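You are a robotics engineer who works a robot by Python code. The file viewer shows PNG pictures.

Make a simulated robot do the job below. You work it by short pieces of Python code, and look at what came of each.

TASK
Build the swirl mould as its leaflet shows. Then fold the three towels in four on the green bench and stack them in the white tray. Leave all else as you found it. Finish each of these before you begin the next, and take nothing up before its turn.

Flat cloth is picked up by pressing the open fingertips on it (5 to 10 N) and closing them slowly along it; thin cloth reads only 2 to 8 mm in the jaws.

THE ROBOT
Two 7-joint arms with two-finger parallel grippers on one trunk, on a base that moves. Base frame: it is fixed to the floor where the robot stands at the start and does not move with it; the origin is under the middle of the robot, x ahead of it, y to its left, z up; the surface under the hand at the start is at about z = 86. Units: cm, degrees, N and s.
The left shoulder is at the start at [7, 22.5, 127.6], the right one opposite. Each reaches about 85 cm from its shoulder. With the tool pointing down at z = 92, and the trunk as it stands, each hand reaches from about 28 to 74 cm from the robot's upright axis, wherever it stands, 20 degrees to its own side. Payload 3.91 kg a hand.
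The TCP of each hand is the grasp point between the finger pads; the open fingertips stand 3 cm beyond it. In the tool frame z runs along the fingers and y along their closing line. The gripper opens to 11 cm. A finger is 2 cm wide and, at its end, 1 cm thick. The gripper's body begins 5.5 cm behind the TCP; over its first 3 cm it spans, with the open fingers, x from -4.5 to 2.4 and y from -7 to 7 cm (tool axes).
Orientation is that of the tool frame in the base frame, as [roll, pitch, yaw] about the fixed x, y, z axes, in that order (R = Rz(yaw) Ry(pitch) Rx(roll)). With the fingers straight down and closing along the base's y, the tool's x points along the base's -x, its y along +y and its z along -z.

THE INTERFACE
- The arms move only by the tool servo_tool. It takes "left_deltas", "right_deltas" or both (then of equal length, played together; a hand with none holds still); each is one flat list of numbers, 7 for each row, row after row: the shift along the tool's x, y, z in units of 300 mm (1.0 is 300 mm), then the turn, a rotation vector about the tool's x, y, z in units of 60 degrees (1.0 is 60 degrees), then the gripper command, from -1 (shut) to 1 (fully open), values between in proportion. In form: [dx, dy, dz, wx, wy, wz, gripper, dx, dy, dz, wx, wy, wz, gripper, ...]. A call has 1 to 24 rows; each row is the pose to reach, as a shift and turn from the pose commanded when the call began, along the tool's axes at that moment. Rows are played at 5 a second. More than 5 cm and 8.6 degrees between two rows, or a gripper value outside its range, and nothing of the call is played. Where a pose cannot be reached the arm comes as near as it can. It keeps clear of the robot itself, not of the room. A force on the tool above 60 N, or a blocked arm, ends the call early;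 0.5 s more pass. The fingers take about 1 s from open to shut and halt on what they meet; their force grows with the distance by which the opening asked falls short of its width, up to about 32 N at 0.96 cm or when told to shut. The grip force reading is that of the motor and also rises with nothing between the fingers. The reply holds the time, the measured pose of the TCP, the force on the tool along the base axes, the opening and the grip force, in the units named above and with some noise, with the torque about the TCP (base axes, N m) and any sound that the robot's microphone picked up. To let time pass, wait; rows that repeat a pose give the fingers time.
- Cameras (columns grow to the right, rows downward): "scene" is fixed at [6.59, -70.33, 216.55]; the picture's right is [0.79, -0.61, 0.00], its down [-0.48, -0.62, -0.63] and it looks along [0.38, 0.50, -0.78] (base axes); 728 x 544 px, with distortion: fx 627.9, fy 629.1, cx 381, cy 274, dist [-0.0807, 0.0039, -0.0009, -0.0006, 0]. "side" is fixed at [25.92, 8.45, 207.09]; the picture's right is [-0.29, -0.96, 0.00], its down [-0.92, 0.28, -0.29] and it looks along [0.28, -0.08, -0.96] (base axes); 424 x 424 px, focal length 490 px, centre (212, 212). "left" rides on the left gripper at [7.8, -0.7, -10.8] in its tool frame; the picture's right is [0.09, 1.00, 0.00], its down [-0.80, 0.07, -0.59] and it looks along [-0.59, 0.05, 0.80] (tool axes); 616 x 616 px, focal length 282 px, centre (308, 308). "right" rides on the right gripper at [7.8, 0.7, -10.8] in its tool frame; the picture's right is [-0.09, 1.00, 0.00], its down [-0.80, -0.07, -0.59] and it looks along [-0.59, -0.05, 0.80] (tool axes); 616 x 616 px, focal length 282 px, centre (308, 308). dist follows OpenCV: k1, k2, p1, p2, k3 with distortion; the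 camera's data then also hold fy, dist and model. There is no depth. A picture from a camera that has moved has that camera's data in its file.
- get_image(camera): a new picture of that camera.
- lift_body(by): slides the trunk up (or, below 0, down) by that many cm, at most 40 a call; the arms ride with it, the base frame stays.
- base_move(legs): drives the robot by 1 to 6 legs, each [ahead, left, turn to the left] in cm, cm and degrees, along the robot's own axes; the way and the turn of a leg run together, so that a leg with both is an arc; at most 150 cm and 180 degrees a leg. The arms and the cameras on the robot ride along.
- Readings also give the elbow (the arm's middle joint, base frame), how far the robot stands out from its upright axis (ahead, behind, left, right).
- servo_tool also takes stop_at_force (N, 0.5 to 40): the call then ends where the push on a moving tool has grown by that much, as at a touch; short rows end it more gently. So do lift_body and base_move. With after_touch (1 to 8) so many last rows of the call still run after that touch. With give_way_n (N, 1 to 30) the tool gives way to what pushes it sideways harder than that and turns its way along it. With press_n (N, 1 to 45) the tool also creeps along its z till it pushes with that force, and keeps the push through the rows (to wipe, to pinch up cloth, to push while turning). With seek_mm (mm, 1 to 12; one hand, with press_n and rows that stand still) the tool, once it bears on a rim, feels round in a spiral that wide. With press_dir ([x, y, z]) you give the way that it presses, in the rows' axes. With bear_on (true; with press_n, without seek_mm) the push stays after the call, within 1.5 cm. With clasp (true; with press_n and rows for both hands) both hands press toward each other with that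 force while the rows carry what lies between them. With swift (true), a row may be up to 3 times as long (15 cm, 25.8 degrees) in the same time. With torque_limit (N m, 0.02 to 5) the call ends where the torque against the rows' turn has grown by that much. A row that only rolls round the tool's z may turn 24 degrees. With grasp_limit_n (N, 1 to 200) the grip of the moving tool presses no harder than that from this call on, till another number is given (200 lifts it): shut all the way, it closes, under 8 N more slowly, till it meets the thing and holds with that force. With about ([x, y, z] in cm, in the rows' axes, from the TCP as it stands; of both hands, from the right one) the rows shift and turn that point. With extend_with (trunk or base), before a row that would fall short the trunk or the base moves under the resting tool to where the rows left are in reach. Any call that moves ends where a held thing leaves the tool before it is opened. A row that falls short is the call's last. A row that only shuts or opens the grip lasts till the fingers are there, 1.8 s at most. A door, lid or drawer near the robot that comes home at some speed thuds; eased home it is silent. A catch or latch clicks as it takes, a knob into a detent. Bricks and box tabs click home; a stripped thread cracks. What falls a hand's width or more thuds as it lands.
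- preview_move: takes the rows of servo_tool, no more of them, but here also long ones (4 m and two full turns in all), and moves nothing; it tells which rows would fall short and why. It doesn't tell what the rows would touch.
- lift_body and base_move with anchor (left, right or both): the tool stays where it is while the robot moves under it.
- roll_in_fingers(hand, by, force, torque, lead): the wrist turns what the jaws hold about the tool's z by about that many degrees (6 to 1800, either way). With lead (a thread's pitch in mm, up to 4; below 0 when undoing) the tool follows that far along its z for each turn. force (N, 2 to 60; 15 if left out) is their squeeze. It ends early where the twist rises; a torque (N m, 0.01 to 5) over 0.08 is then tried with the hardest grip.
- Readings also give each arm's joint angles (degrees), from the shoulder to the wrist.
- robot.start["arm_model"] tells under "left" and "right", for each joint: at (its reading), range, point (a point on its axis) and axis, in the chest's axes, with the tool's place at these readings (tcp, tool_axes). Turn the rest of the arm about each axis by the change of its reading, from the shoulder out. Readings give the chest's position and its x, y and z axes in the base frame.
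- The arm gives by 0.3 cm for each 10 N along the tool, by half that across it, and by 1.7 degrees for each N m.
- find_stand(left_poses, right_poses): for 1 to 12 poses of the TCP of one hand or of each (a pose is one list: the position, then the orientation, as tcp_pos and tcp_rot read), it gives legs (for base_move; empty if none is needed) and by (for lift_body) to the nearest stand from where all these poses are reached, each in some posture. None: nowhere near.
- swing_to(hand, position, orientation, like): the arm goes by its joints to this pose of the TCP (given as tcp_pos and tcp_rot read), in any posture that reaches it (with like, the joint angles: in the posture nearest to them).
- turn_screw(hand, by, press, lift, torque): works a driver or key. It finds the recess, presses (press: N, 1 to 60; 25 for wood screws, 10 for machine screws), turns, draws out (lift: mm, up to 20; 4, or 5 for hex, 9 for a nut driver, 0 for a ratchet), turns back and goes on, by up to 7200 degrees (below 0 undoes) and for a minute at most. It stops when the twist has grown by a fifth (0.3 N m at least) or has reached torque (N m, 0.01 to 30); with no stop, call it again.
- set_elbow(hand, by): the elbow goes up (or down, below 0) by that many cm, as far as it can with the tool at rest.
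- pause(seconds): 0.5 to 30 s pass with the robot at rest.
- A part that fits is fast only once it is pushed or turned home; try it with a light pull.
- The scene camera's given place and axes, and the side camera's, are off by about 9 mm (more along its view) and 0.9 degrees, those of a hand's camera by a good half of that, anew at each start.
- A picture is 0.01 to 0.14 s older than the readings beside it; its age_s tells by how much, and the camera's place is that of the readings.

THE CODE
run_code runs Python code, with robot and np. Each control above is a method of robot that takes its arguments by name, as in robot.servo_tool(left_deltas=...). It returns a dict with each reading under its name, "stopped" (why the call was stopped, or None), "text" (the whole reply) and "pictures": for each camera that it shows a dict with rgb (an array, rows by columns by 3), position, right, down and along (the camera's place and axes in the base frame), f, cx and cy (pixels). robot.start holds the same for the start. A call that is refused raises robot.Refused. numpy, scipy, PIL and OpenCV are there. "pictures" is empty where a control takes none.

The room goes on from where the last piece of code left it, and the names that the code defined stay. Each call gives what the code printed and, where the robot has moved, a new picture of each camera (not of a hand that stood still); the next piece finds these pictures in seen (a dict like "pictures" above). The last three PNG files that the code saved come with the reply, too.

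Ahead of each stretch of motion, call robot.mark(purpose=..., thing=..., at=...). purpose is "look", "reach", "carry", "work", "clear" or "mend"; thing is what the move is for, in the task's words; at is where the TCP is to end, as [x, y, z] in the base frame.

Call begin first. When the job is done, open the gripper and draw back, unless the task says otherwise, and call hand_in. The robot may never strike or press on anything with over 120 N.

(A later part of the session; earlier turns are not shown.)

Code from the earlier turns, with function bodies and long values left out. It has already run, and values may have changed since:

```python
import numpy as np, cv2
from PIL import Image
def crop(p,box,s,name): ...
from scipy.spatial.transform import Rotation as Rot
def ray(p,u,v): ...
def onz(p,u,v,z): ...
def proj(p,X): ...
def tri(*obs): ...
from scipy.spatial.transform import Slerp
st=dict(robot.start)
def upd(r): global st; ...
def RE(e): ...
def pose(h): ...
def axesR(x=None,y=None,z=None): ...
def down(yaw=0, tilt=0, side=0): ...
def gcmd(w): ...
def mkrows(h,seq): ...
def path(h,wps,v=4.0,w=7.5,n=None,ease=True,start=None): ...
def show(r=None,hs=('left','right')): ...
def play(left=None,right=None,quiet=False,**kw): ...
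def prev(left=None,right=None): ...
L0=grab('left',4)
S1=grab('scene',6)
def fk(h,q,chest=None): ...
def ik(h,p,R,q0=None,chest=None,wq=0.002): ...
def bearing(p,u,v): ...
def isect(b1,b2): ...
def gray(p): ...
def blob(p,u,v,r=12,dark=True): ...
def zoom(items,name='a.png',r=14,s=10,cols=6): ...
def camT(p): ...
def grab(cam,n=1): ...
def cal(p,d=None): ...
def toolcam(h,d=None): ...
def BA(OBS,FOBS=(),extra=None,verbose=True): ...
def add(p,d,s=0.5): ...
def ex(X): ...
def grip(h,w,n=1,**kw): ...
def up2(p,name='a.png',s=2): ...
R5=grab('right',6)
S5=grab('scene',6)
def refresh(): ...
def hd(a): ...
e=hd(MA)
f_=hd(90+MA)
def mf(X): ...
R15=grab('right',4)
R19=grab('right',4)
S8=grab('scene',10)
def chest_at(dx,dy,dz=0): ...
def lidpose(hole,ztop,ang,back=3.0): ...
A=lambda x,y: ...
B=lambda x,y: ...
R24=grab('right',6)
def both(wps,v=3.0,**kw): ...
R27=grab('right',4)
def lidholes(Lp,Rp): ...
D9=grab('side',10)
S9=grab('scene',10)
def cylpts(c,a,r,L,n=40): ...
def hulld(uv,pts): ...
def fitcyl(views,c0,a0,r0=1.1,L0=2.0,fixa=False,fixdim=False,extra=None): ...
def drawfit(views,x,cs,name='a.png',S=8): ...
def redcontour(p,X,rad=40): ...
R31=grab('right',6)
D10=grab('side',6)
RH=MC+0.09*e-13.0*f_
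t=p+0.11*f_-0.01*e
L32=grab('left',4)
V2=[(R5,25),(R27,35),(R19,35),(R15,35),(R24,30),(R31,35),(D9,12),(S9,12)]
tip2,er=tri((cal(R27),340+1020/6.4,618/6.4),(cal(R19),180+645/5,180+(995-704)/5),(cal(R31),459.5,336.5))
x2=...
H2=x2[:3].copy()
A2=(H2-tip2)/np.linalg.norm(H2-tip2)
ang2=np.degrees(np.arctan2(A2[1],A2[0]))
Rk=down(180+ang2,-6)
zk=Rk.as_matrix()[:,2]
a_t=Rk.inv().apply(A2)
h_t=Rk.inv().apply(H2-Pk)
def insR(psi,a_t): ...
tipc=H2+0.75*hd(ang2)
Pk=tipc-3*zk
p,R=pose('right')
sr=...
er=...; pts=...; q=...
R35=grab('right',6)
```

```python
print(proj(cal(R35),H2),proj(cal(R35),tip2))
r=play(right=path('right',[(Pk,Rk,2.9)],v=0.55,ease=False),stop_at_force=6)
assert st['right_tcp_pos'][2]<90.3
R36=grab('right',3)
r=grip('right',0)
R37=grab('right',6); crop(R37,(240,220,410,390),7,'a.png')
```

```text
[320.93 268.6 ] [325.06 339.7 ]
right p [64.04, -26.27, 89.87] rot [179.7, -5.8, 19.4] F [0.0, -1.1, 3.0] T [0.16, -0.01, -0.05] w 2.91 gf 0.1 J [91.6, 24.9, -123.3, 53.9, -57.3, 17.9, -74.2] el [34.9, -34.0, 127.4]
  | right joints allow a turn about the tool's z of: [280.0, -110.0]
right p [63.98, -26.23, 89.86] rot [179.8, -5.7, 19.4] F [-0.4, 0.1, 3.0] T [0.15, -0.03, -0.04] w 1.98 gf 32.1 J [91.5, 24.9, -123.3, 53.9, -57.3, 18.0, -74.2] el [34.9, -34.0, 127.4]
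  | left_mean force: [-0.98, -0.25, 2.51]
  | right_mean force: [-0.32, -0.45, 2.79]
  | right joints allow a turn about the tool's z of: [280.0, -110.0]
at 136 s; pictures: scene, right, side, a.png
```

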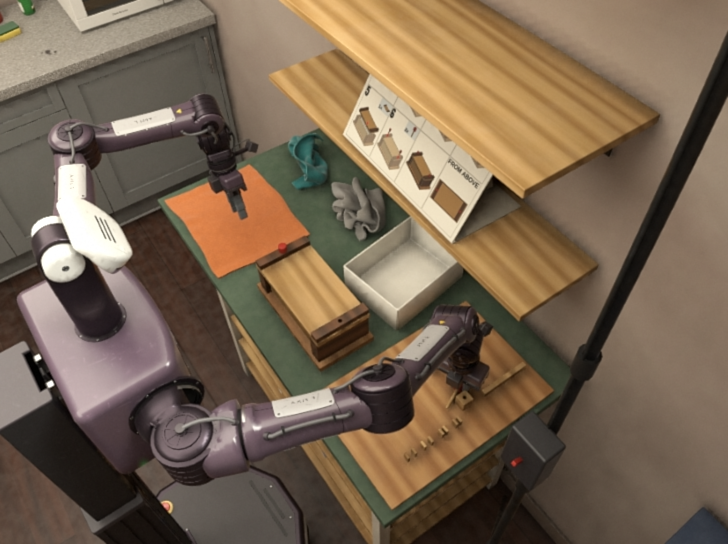

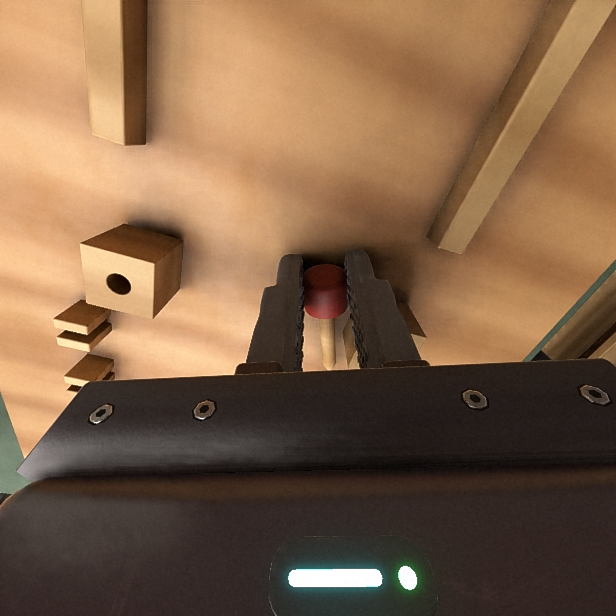

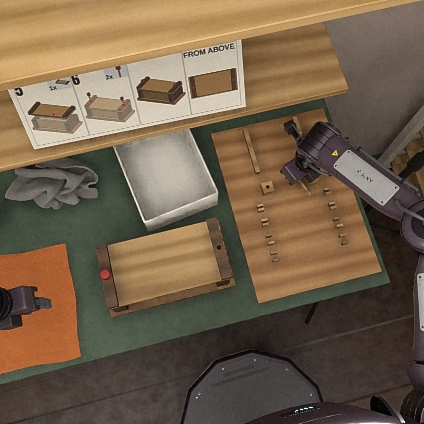

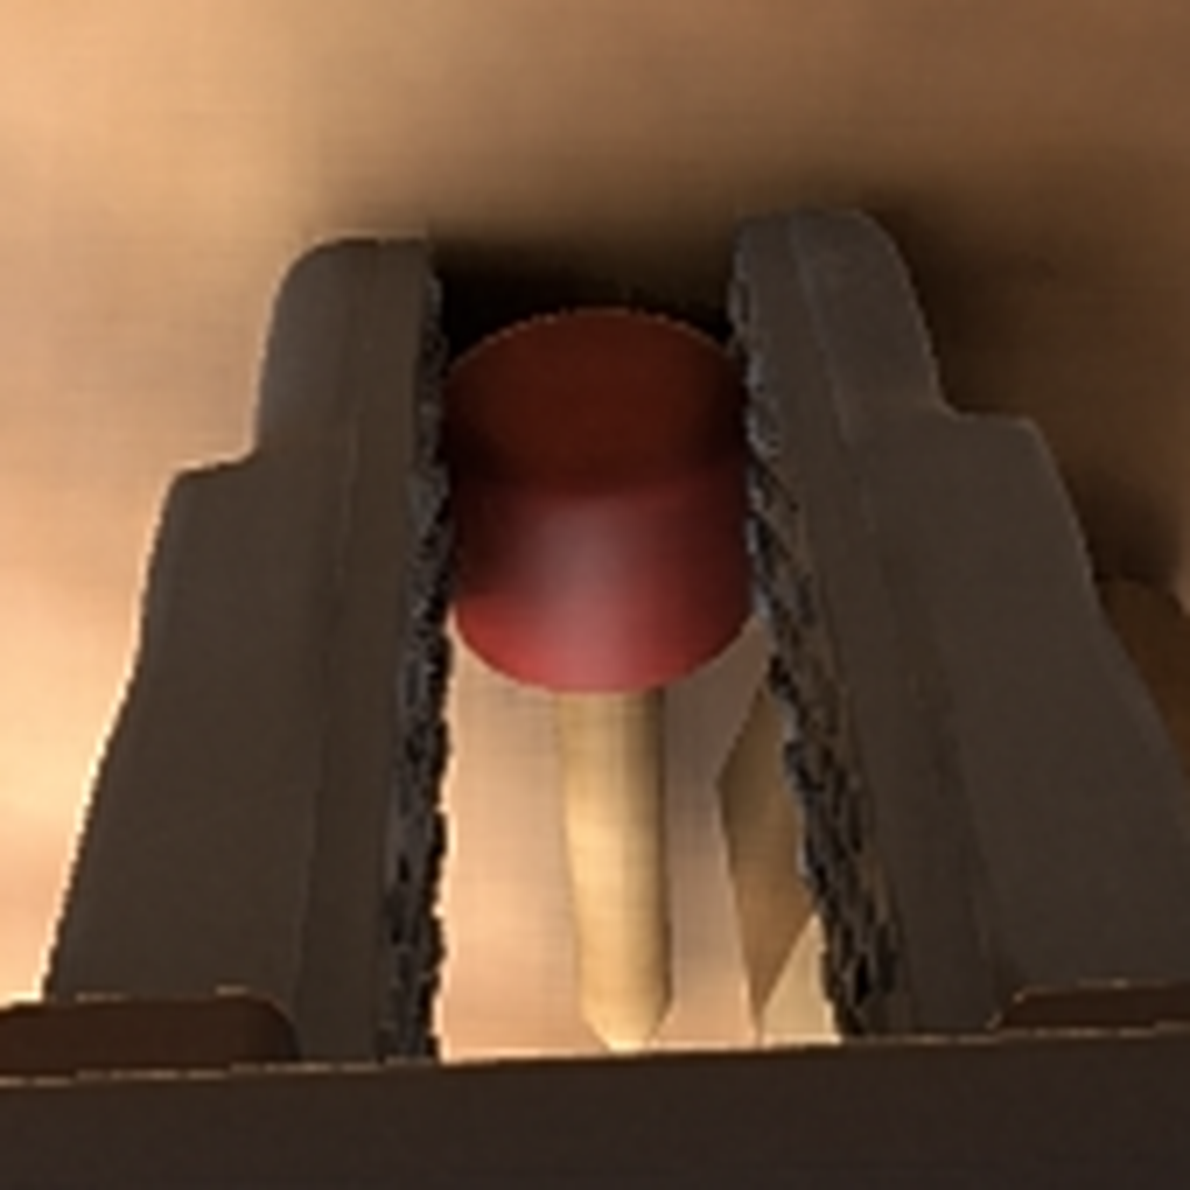

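```python
p,R=pose('right'); print(proj(cal(R37),H2),proj(cal(R37),tip2))
a_t=R.inv().apply(A2); h_t=R.inv().apply(H2-p); a_t[1]=0; h_t[1]=0; a_t/=np.linalg.norm(a_t); print(a_t,h_t)
Ri=insR(62,a_t); Pi=RH+[0,0,104.7]-Ri.apply(h_t); print(Pi)
sl_=Slerp([0,1],Rot.concatenate([R,Ri]))
robot.mark(purpose='carry',thing='lying peg of the mould',at=(Pi-[0,0,5.6]).tolist())
sr=path('right',[(p+[0,0,3.5],sl_(0.03)),(p+[-2,3,10],sl_(0.25)),(Pi+[4,-9,2.0],sl_(0.7)),(Pi+[0.3,-1,1.0],sl_(0.98)),(Pi,Ri)],v=3.5,w=7)
print(len(sr)); prev(right=sr)
q=st['right_joint angles']
for s_ in sr[::2]+sr[-1:]:
    q,er,pts=ik('right',s_[0],s_[1],q); print(s_[0],q,pts[4],'tip',s_[0]+s_[1].apply(h_t-5.77*a_t))
r=play(right=sr)
R38=grab('right',6); D11=grab('side',12); S11=grab('scene',6); up2(R38); crop(D11,(195,215,255,275),18,'b.png')
```

```text
[325.7  292.26] [329.34 367.65]
[ 1.    0.   -0.06] [-0.58  0.    1.8 ]
[ 48.28  -2.11 105.39]
16
every row is in reach
[ 63.98 -26.23  91.64] [  93.1   25.9 -122.9   54.9  -57.7   18.6  -75. ] [ 59.7 -25.4 117.5] tip [ 58.3  -28.27  88.75]
[ 63.35 -25.26  96.91] [  99.4   38.3 -118.6   71.8  -53.1   14.1  -75.8] [ 56.1 -28.3 122.1] tip [ 58.28 -27.33  93.06]
[ 61.55 -22.64 100.56] [ 101.6   49.6 -115.1   87.2  -45.1    9.7  -77.3] [ 51.3 -30.2 123.7] tip [ 57.34 -24.53  95.71]
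[ 58.56 -19.14 103.86] [ 101.8   59.4 -112.8  101.4  -35.9    5.9  -79.8] [ 46.1 -31.  124. ] tip [ 55.34 -20.64  98.18]
[ 54.95 -14.89 106.47] [  99.7   66.5 -111.9  113.3  -24.2    2.3  -83.9] [ 41.2 -30.7 122.7] tip [ 52.78 -15.82 100.2 ]
[ 52.03 -10.67 107.39] [  94.    68.9 -113.1  119.7   -8.5    0.4  -92.2] [ 37.9 -29.8 119. ] tip [ 50.92 -10.86 100.79]
[ 49.97  -6.6  107.1 ] [  85.4   65.7 -114.8  120.1    9.3    2.  -103. ] [ 36.  -28.1 113.8] tip [ 49.89  -5.94 100.44]
[ 48.49  -2.84 106.23] [  76.9   58.8 -115.4  116.5   23.6    6.1 -111.9] [ 35.3 -25.6 108.7] tip [49.23 -1.38 99.74]
[ 48.28  -2.11 105.39] [  75.    56.8 -115.6  114.9   26.     6.7 -113.4] [ 35.2 -25.  107.4] tip [49.11 -0.55 98.93]
right p [48.37, -2.12, 105.44] rot [-176.9, -86.6, 58.8] F [-2.5, -1.4, 1.2] T [-0.13, 0.04, -0.23] w 1.98 gf 31.6 J [75.3, 56.9, -116.0, 115.7, 26.2, 6.2, -113.6] el [24.1, -47.0, 122.3]
  | right joints allow a turn about the tool's z of: [300.0, -70.0]
at 140 s; pictures: scene, right, side, a.png, b.png
```

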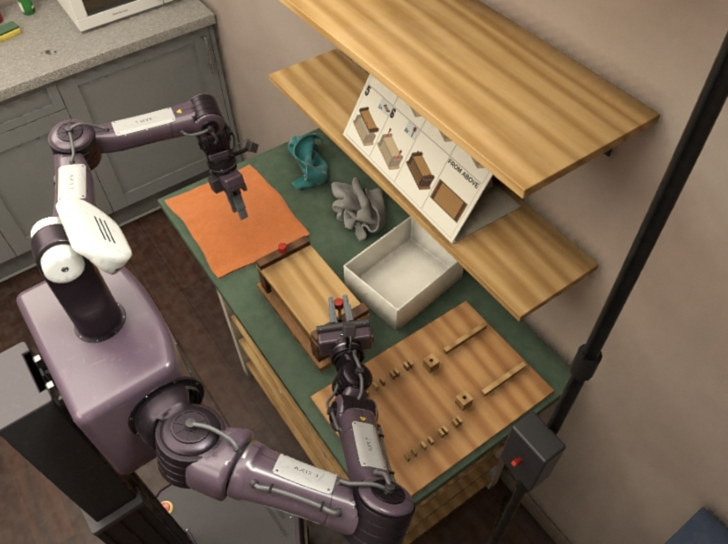

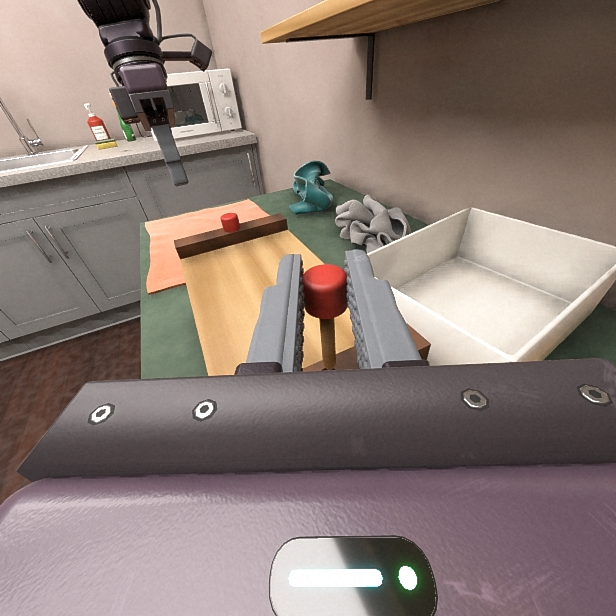

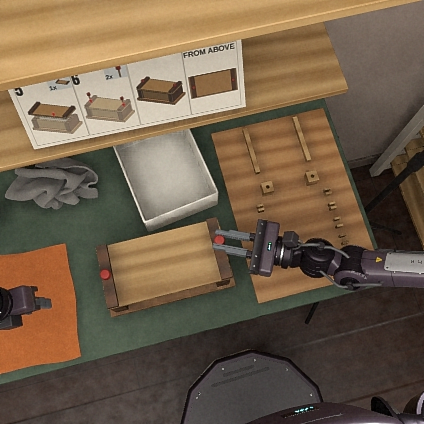

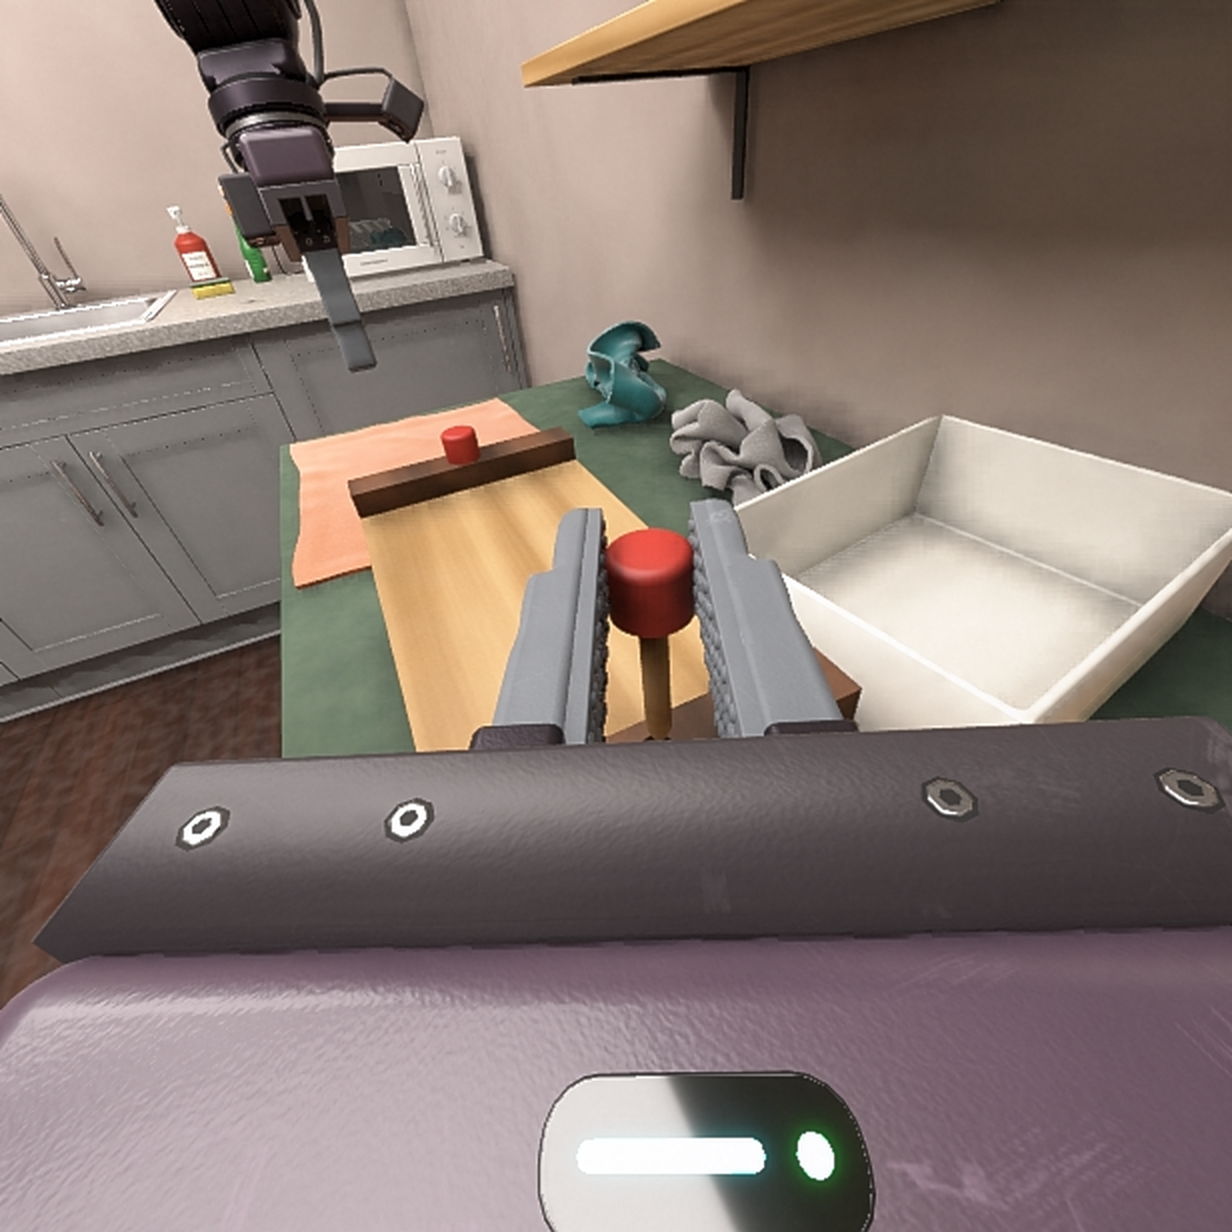

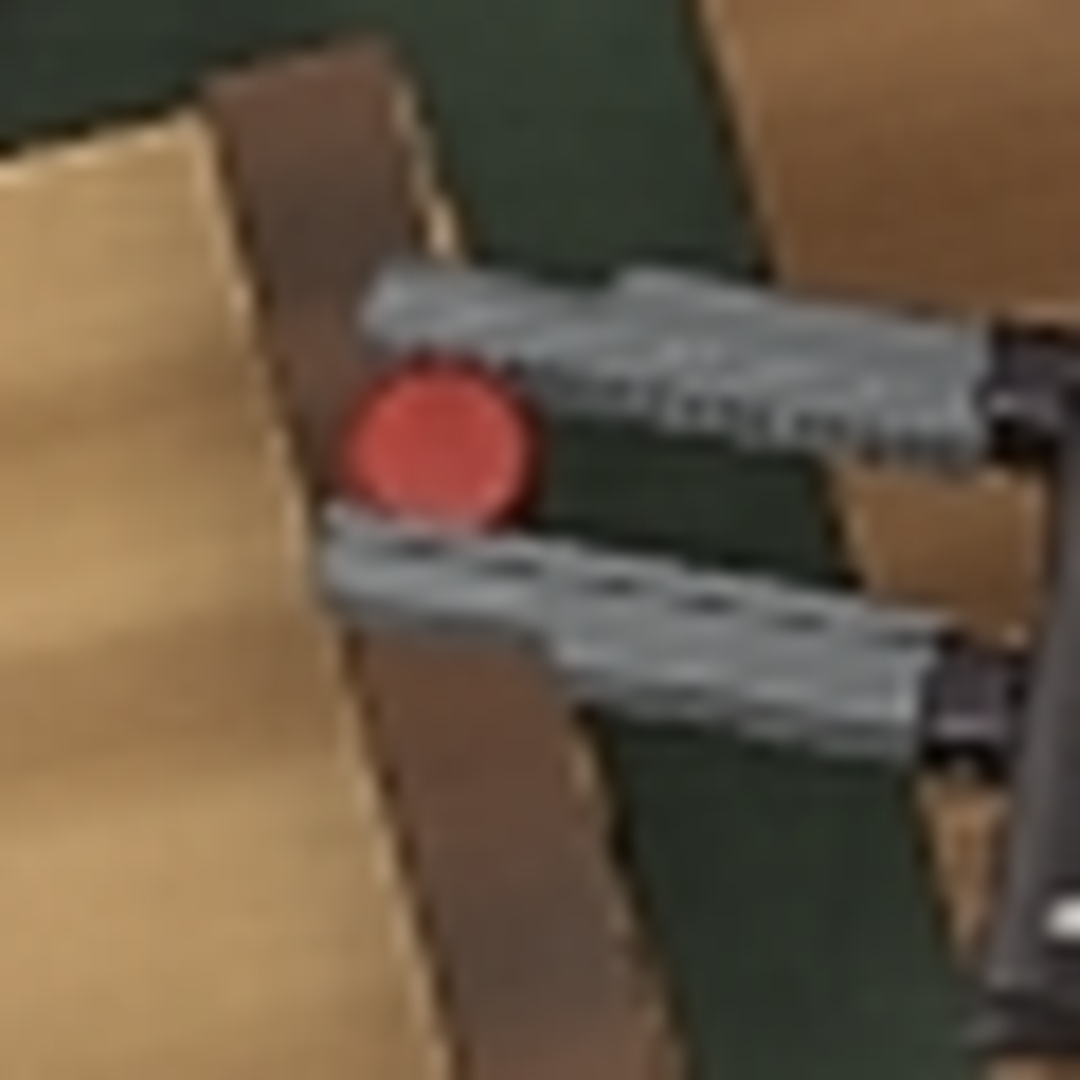

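```python
b=blob(D10,219,247.5,4); hole_s=onz(cal(D10),b[0],b[1],98.2); print('hole by side cam',mf(hole_s))
p,R=R38['tcp']; hc=p+R.apply(h_t); print('head by model',mf(hc),'tip',mf(hc-5.77*R.apply(a_t)))
print('head by side cam',mf(onz(cal(D11),195+440/18,215+450/18,hc[2]+0.85)))
c=cal(R38); print('batten corner',mf(onz(c,430.5,345,98.2)),'hole px',proj(c,RH+[0,0,98.2]),'tip px',proj(c,hc-5.77*R.apply(a_t)))
print('left batten',mf(onz(c,174,240.5,98.2)),mf(onz(c,287,217,98.2)))
crop(R38,(290,320,370,380),16,'a.png')
```

```text
hole by side cam [  0.11 -13.04  98.2 ]
head by model [  0.18 -13.01 104.75] tip [  0.17 -12.98  98.98]
head by side cam [  0.06 -12.99 105.6 ]
batten corner [  7.23 -14.21  98.2 ] hole px [328.22 374.71] tip px [328.8  366.11]
left batten [-6.94 14.1  98.2 ] [ 7.6  12.21 98.2 ]
at 140 s; pictures: a.png
```

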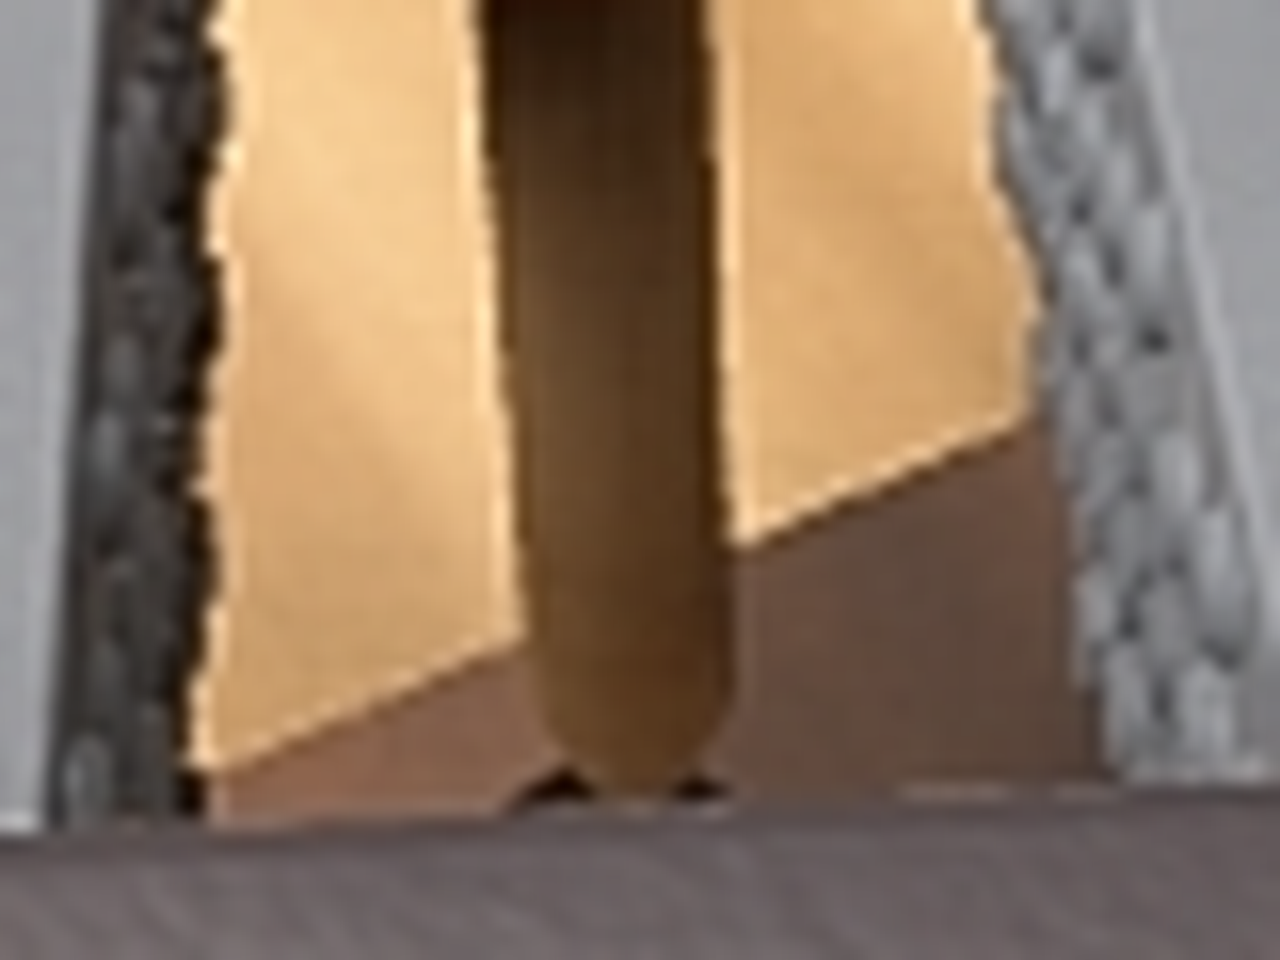

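```python
p,R=pose('right'); t=p+0.04*f_-0.07*e
sr=path('right',[([t[0],t[1],105.0],R),([t[0],t[1],99.45],None)],v=0.5,ease=False)
r=play(right=sr,stop_at_force=9)
R39=grab('right',4); crop(R39,(240,220,410,390),7,'a.png')
```

```text
right p [48.32, -2.1, 99.8] rot [-177.0, -87.0, 58.9] F [-2.1, -1.9, 7.3] T [0.07, 0.06, -0.06] w 1.98 gf 31.3 J [67.4, 51.9, -116.5, 107.3, 32.0, 10.0, -116.4] el [25.0, -45.4, 119.3]
  | right joints allow a turn about the tool's z of: [340.0, -60.0]
at 143 s; pictures: scene, right, side, a.png
```

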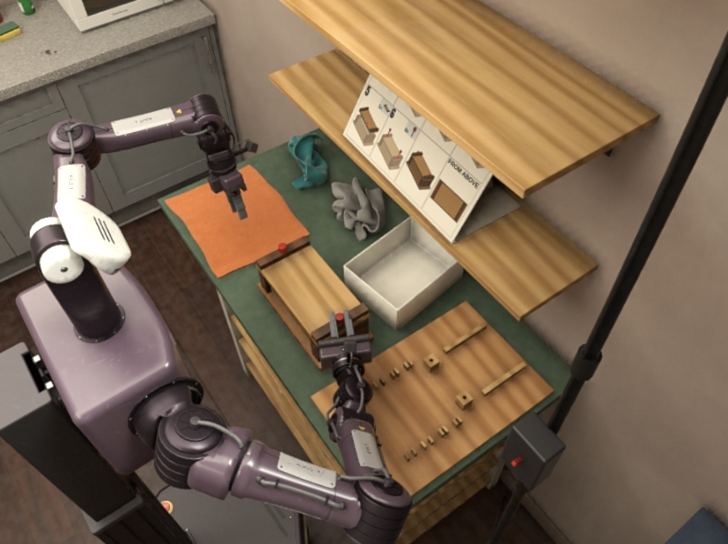

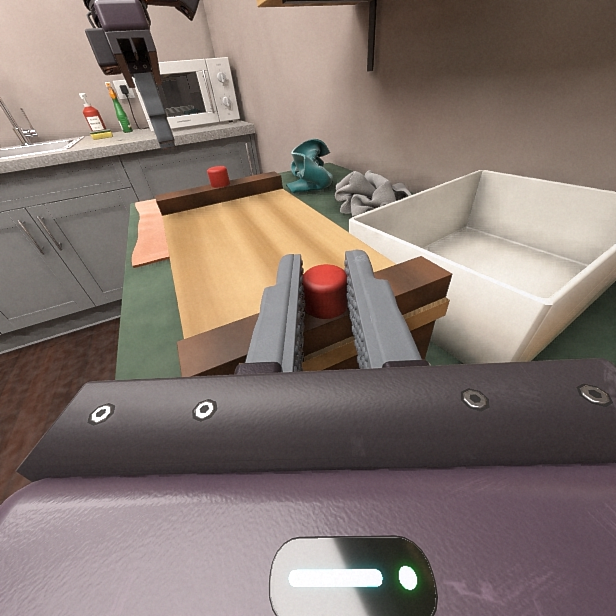

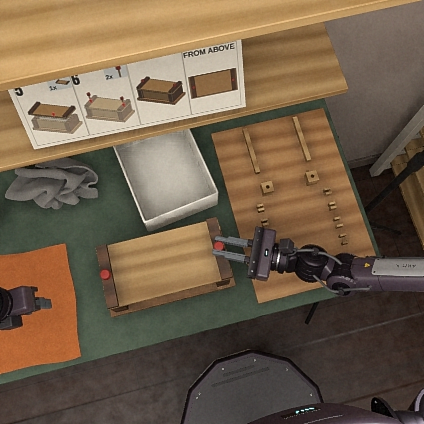

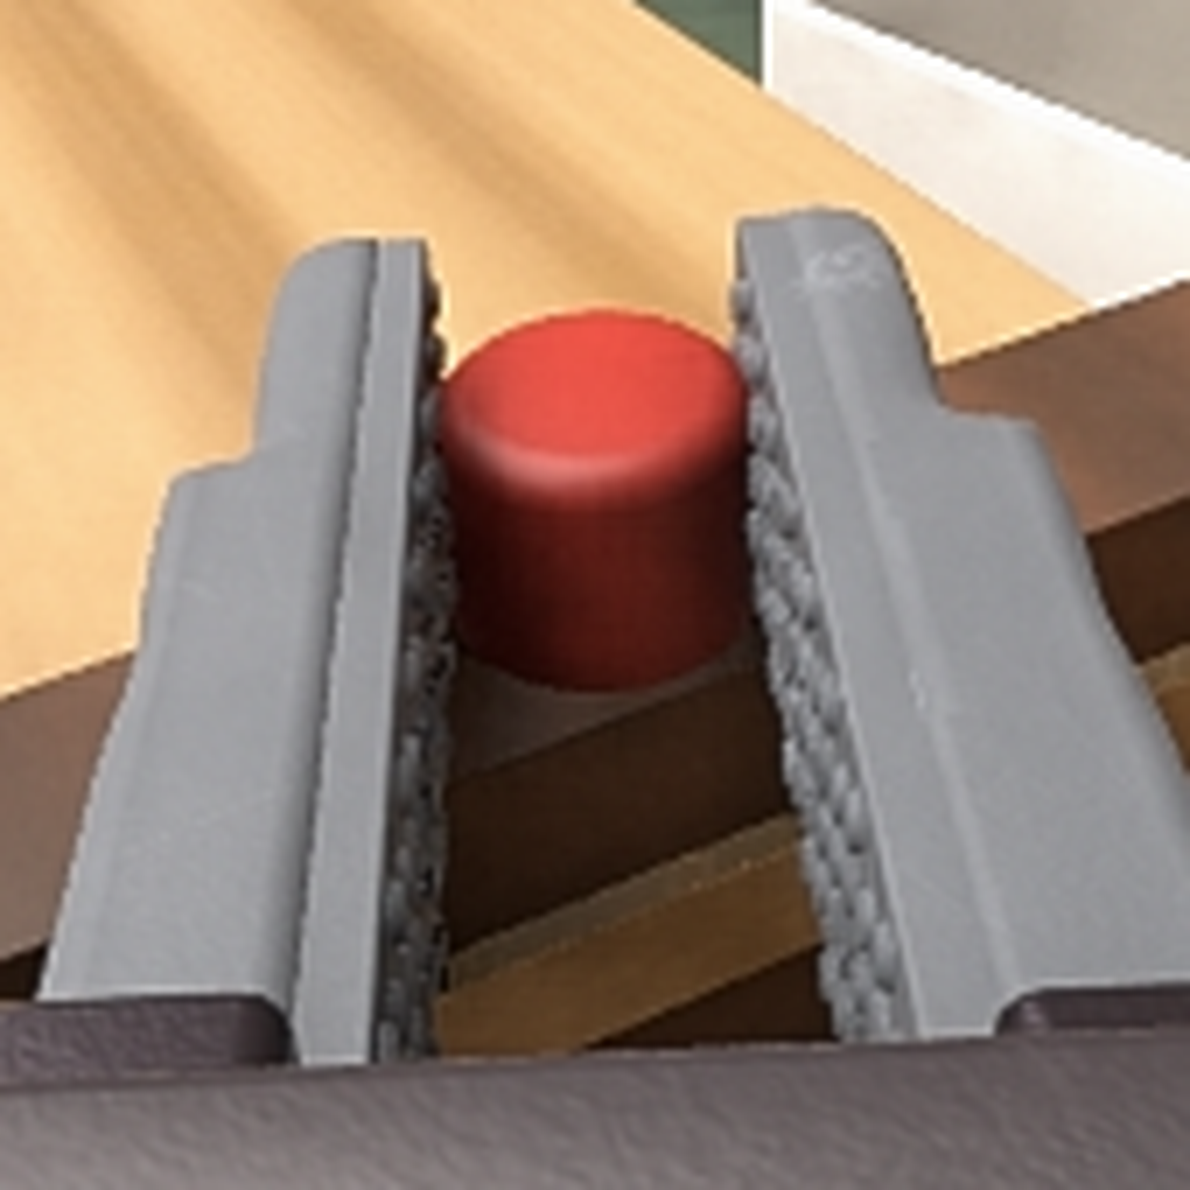

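```python
c=cal(S11)
print('counter floor',onz(c,235,163,0),onz(c,0,281,0),'top',onz(c,216,17,90),onz(c,0,95,90))
ZB=85.45
def topview(p,x0,x1,y0,y1,z=85.8,s=20):
    c=cal(p); X,Y=np.meshgrid(np.linspace(x1,x0,int((x1-x0)*s)),np.linspace(y1,y0,int((y1-y0)*s)),indexing='ij')
    Pw=np.stack([X.ravel(),Y.ravel(),np.full(X.size,z)],1); uv=proj(c,Pw).reshape(*X.shape,2)-0.5
    front=((Pw-c['position'])@c['along']>0.5).reshape(X.shape); uv[~front]=-10
    im=cv2.remap(p['rgb'],uv[...,0].astype(np.float32),uv[...,1].astype(np.float32),cv2.INTER_CUBIC)
    from PIL import ImageDraw
    I=Image.fromarray(im); d=ImageDraw.Draw(I,'RGBA')
    for x in range(int(np.ceil(x0/5))*5,int(x1)+1,5):
        d.line([0,(x1-x)*s,I.width,(x1-x)*s],fill=(255,255,255,60)); d.text((2,(x1-x)*s),str(x),fill=(255,255,0))
    for y in range(int(np.ceil(y0/5))*5,int(y1)+1,5):
        d.line([(y1-y)*s,0,(y1-y)*s,I.height],fill=(255,255,255,60)); d.text(((y1-y)*s+2,2),str(y),fill=(255,255,0))
    return I
topview(S5 if False else S8,30,92,18,80,s=18).save('a.png'); topview(S1,30,92,18,80,s=18).save('b.png')
w=Image.new('RGB',(1600,1300))
w.paste(Image.fromarray(R38['rgb']).crop((280,150,420,260)).resize((840,660),Image.LANCZOS),(0,0))
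w.paste(Image.fromarray(S11['rgb']).crop((275,120,395,245)).resize((720,750),Image.LANCZOS),(860,0))
w.paste(Image.fromarray(D11['rgb']).crop((0,140,120,225)).resize((840,595),Image.LANCZOS),(0,680))
w.paste(Image.fromarray(L0['rgb']).crop((496,325,616,425)).resize((660,550),Image.LANCZOS),(860,750)); w.save('c.png')
```

```text
counter floor [ 98.15 170.68   0.  ] [-25.46 168.26   0.  ] top [ 96.71 151.64  90.  ] [ 12.3 154.7  90. ]
at 143 s; pictures: a.png, b.png, c.png
```

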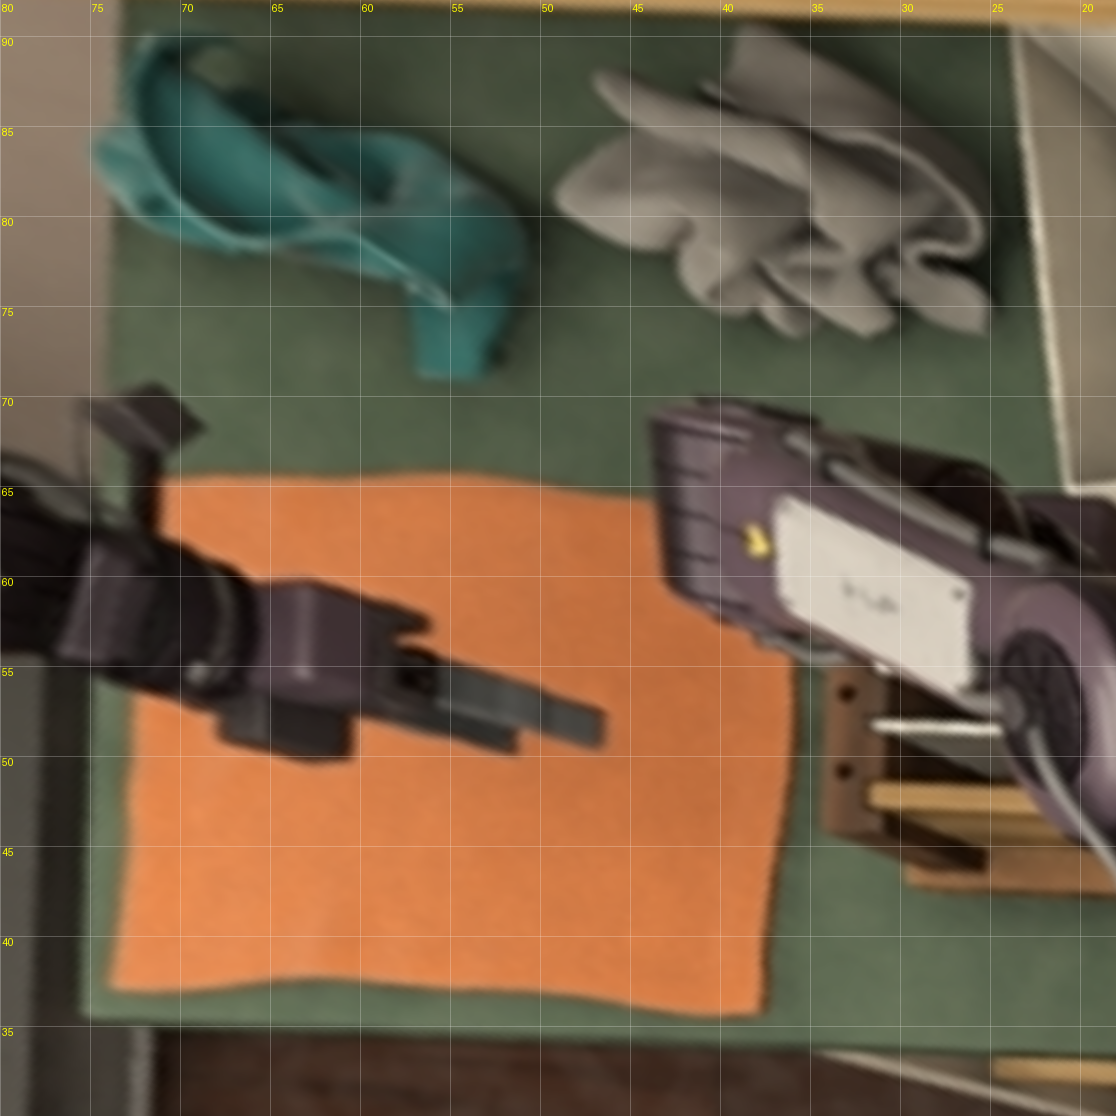

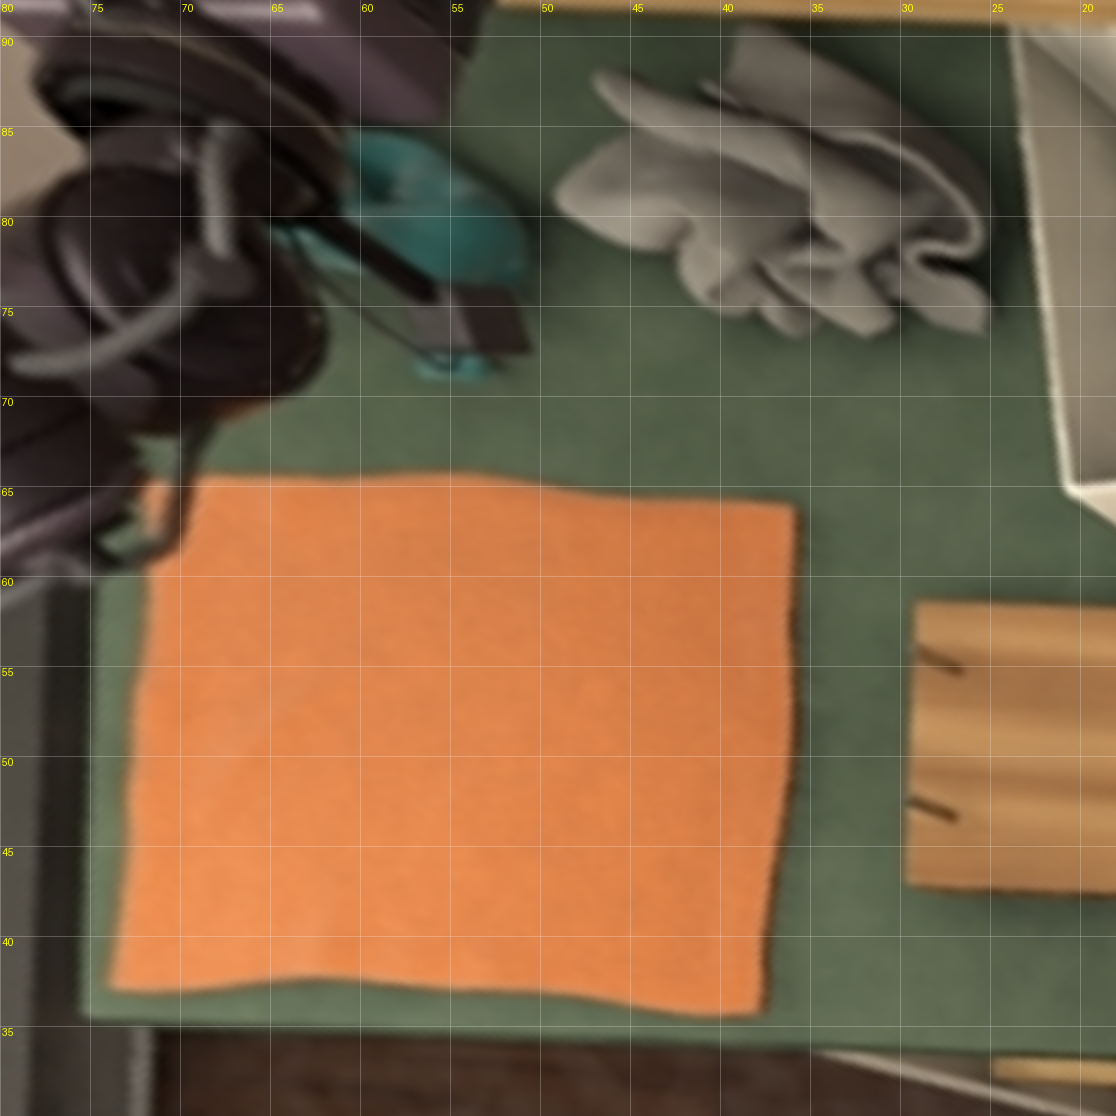

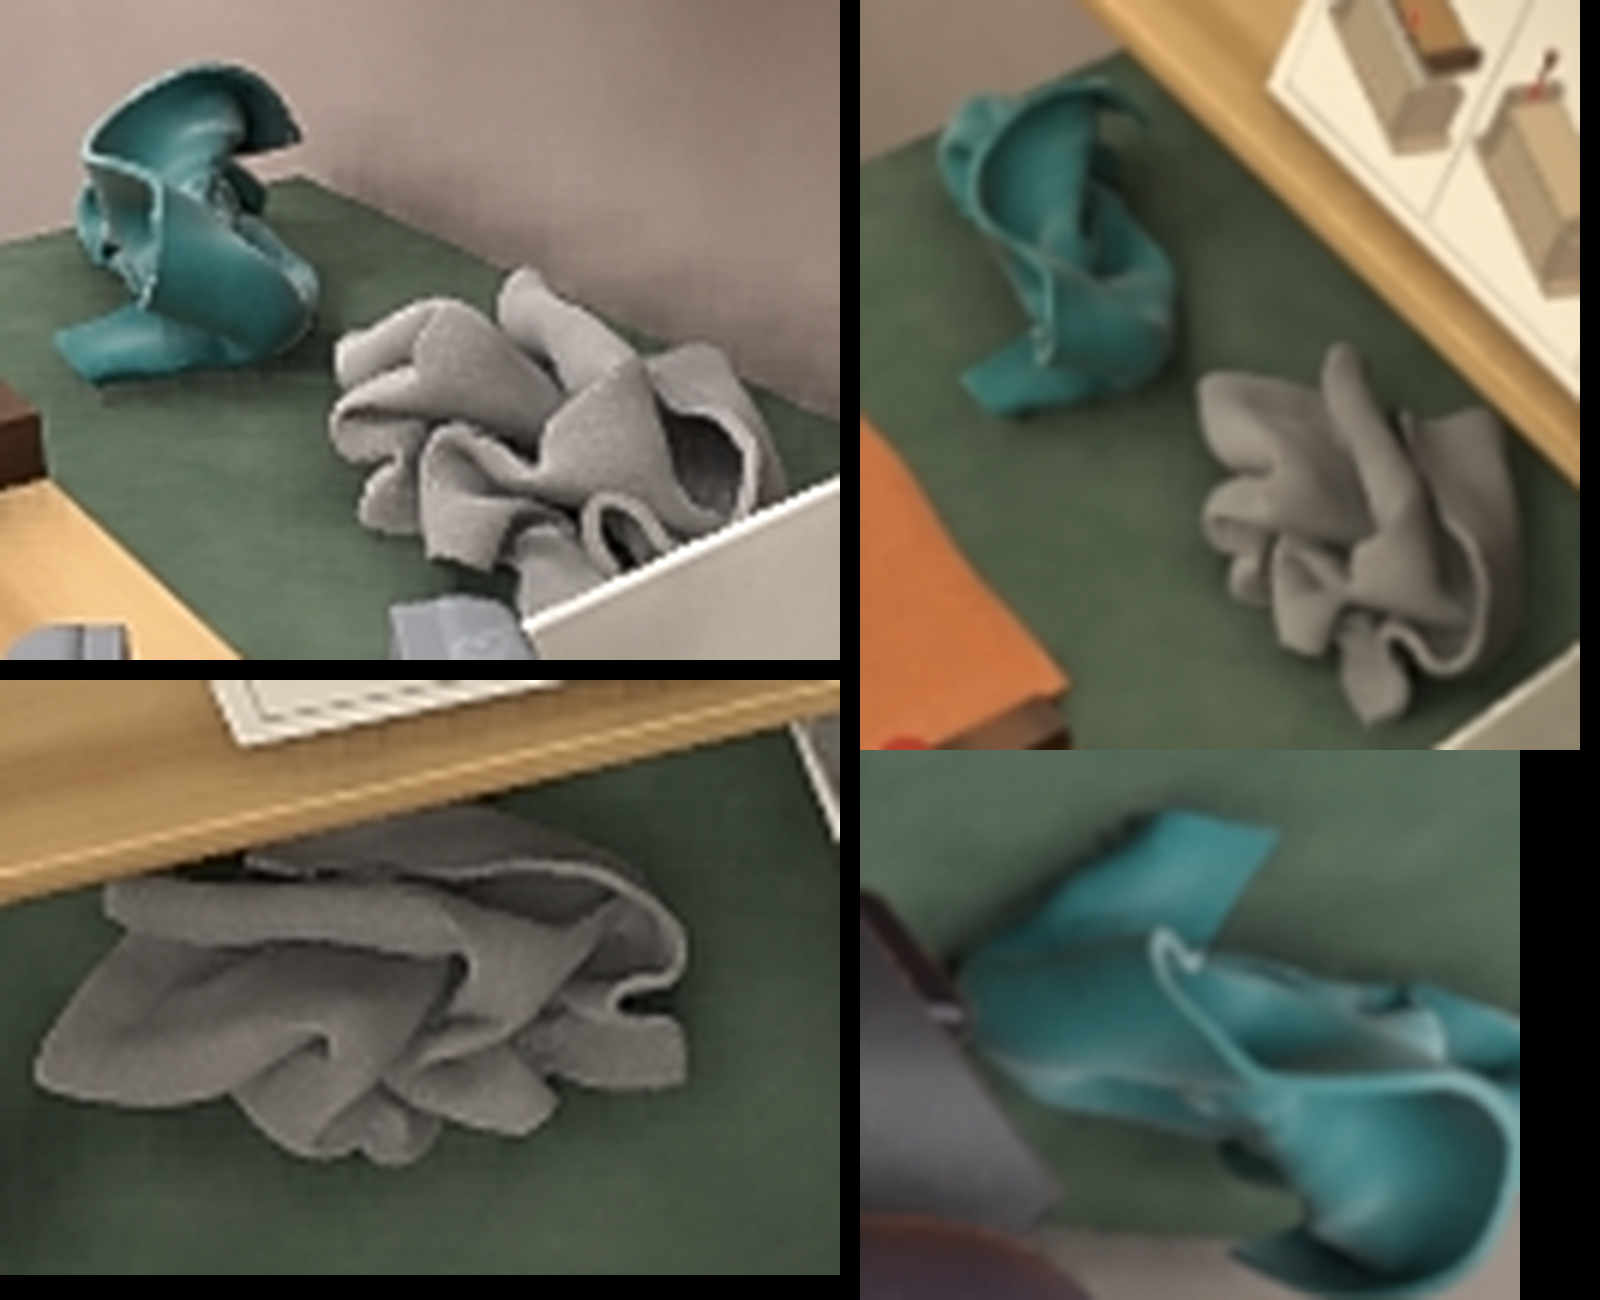

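```python
robot.mark(purpose='clear',thing='second peg of the mould',at=[48,-9,107])
r=grip('right',3.4)
p,R=pose('right'); zt=R.as_matrix()[:,2]
Rend=down(88); 
sl_=Slerp([0,1],Rot.concatenate([R,Rend]))
print(np.degrees((R.inv()*Rend).magnitude()))
sr=path('right',[(p-1.0*zt+[0,0,2.5],R),(p-3*zt+[0,0,6],sl_(0.2)),([49,-8.5,107],Rend,5.0)],v=3.5,w=8)
q=st['right_joint angles']
for s_ in sr[::3]+sr[-1:]:
    q,er,pts=ik('right',s_[0],s_[1],q); print(s_[0],q,er,pts[4],'cam',s_[0]+s_[1].apply([8.5,0.7,-10.8]),'ends',s_[0]+s_[1].apply([0,7,-5.5]),s_[0]+s_[1].apply([0,-7,-5.5]))
sl=path('left',[([49,33,107],down(-140,0,-7)),([50,22,107],down(-92),5.0)],n=len(sr))
print(len(sr)); prev(left=sl,right=sr)
```

```text
right p [48.35, -2.09, 99.76] rot [-174.1, -86.9, 56.1] F [-3.3, -2.3, 0.9] T [-0.03, 0.1, -0.14] w 3.39 gf 0.1 J [67.5, 52.0, -116.5, 107.5, 31.8, 10.0, -116.3] el [25.0, -45.4, 119.3]
  | left_mean force: [0.29, -1.12, 2.87]
  | right_mean force: [-3.4, -2.01, 0.75]
  | right joints allow a turn about the tool's z of: [340.0, -60.0]
160.98209627076005
[ 48.04  -2.67 101.5 ] [  69.5   54.4 -116.3  109.8   30.2   10.  -115.4] 0.0 [ 34.7 -25.4 103.5] cam [ 43.85 -12.14 110.56] ends [ 51.64 -10.81 101.75] [ 39.28  -4.23 101.83]
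[ 47.08  -4.28 105.35] [  71.    61.7 -113.6  124.9   27.5  -11.6 -104.4] 0.0 [ 30.6 -24.7 108.4] cam [ 42.77 -13.23 114.87] ends [ 48.34 -13.04 104.43] [ 38.56  -3.62 107.83]
[ 46.95  -5.22 106.14] [  71.2   61.4 -109.3  132.5   22.3  -36.   -87.5] 0.0 [ 29.  -22.4 111.7] cam [ 42.79 -13.65 116.19] ends [ 45.31 -13.85 104.63] [ 39.91  -2.55 110.89]
[ 46.99  -6.12 106.47] [ 68.3  57.7 -90.2 135.2 -15.5 -56.7 -45.1] 0.01 [ 30.9 -19.5 118.1] cam [ 43.26 -14.14 117.01] ends [ 42.58 -13.75 105.21] [ 42.5   -2.17 113.06]
[ 47.14  -6.94 106.71] [ 84.8  39.4 -86.6 128.6 -78.  -48.7  30.6] 0.01 [ 33.8 -11.7 126.8] cam [ 44.05 -14.74 117.62] ends [ 40.53 -12.9  106.48] [ 45.83  -2.65 114.41]
[ 47.47  -7.63 106.88] [100.1  31.8 -95.3 120.  -83.  -24.8  55. ] 0.0 [ 36.3  -8.4 130.4] cam [ 45.13 -15.44 117.96] ends [ 39.58 -11.5  108.28] [ 49.48  -4.02 114.76]
[ 48.05  -8.17 106.97] [105.6  27.9 -98.9 108.2 -83.   -3.9  64.6] 0.0 [ 41.   -7.4 132.5] cam [ 46.44 -16.2  118.02] ends [ 40.01  -9.87 110.37] [ 52.97  -6.12 114.11]
[ 48.87  -8.47 107.  ] [ 107.7   24.4 -102.8   94.9  -83.    13.7   69.8] 0.0 [ 46.4  -7.7 133.2] cam [ 47.82 -16.89 117.84] ends [ 41.7   -8.42 112.27] [ 55.69  -8.44 112.72]
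[ 49.   -8.5 107. ] [ 107.8   23.8 -103.4   93.1  -83.    16.    70.3] 0.0 [ 47.1  -7.7 133.2] cam [ 48.   -16.97 117.8 ] ends [ 42.    -8.26 112.5 ] [ 56.    -8.74 112.5 ]
23
every row is in reach
at 145 s; pictures: scene, right, side
```

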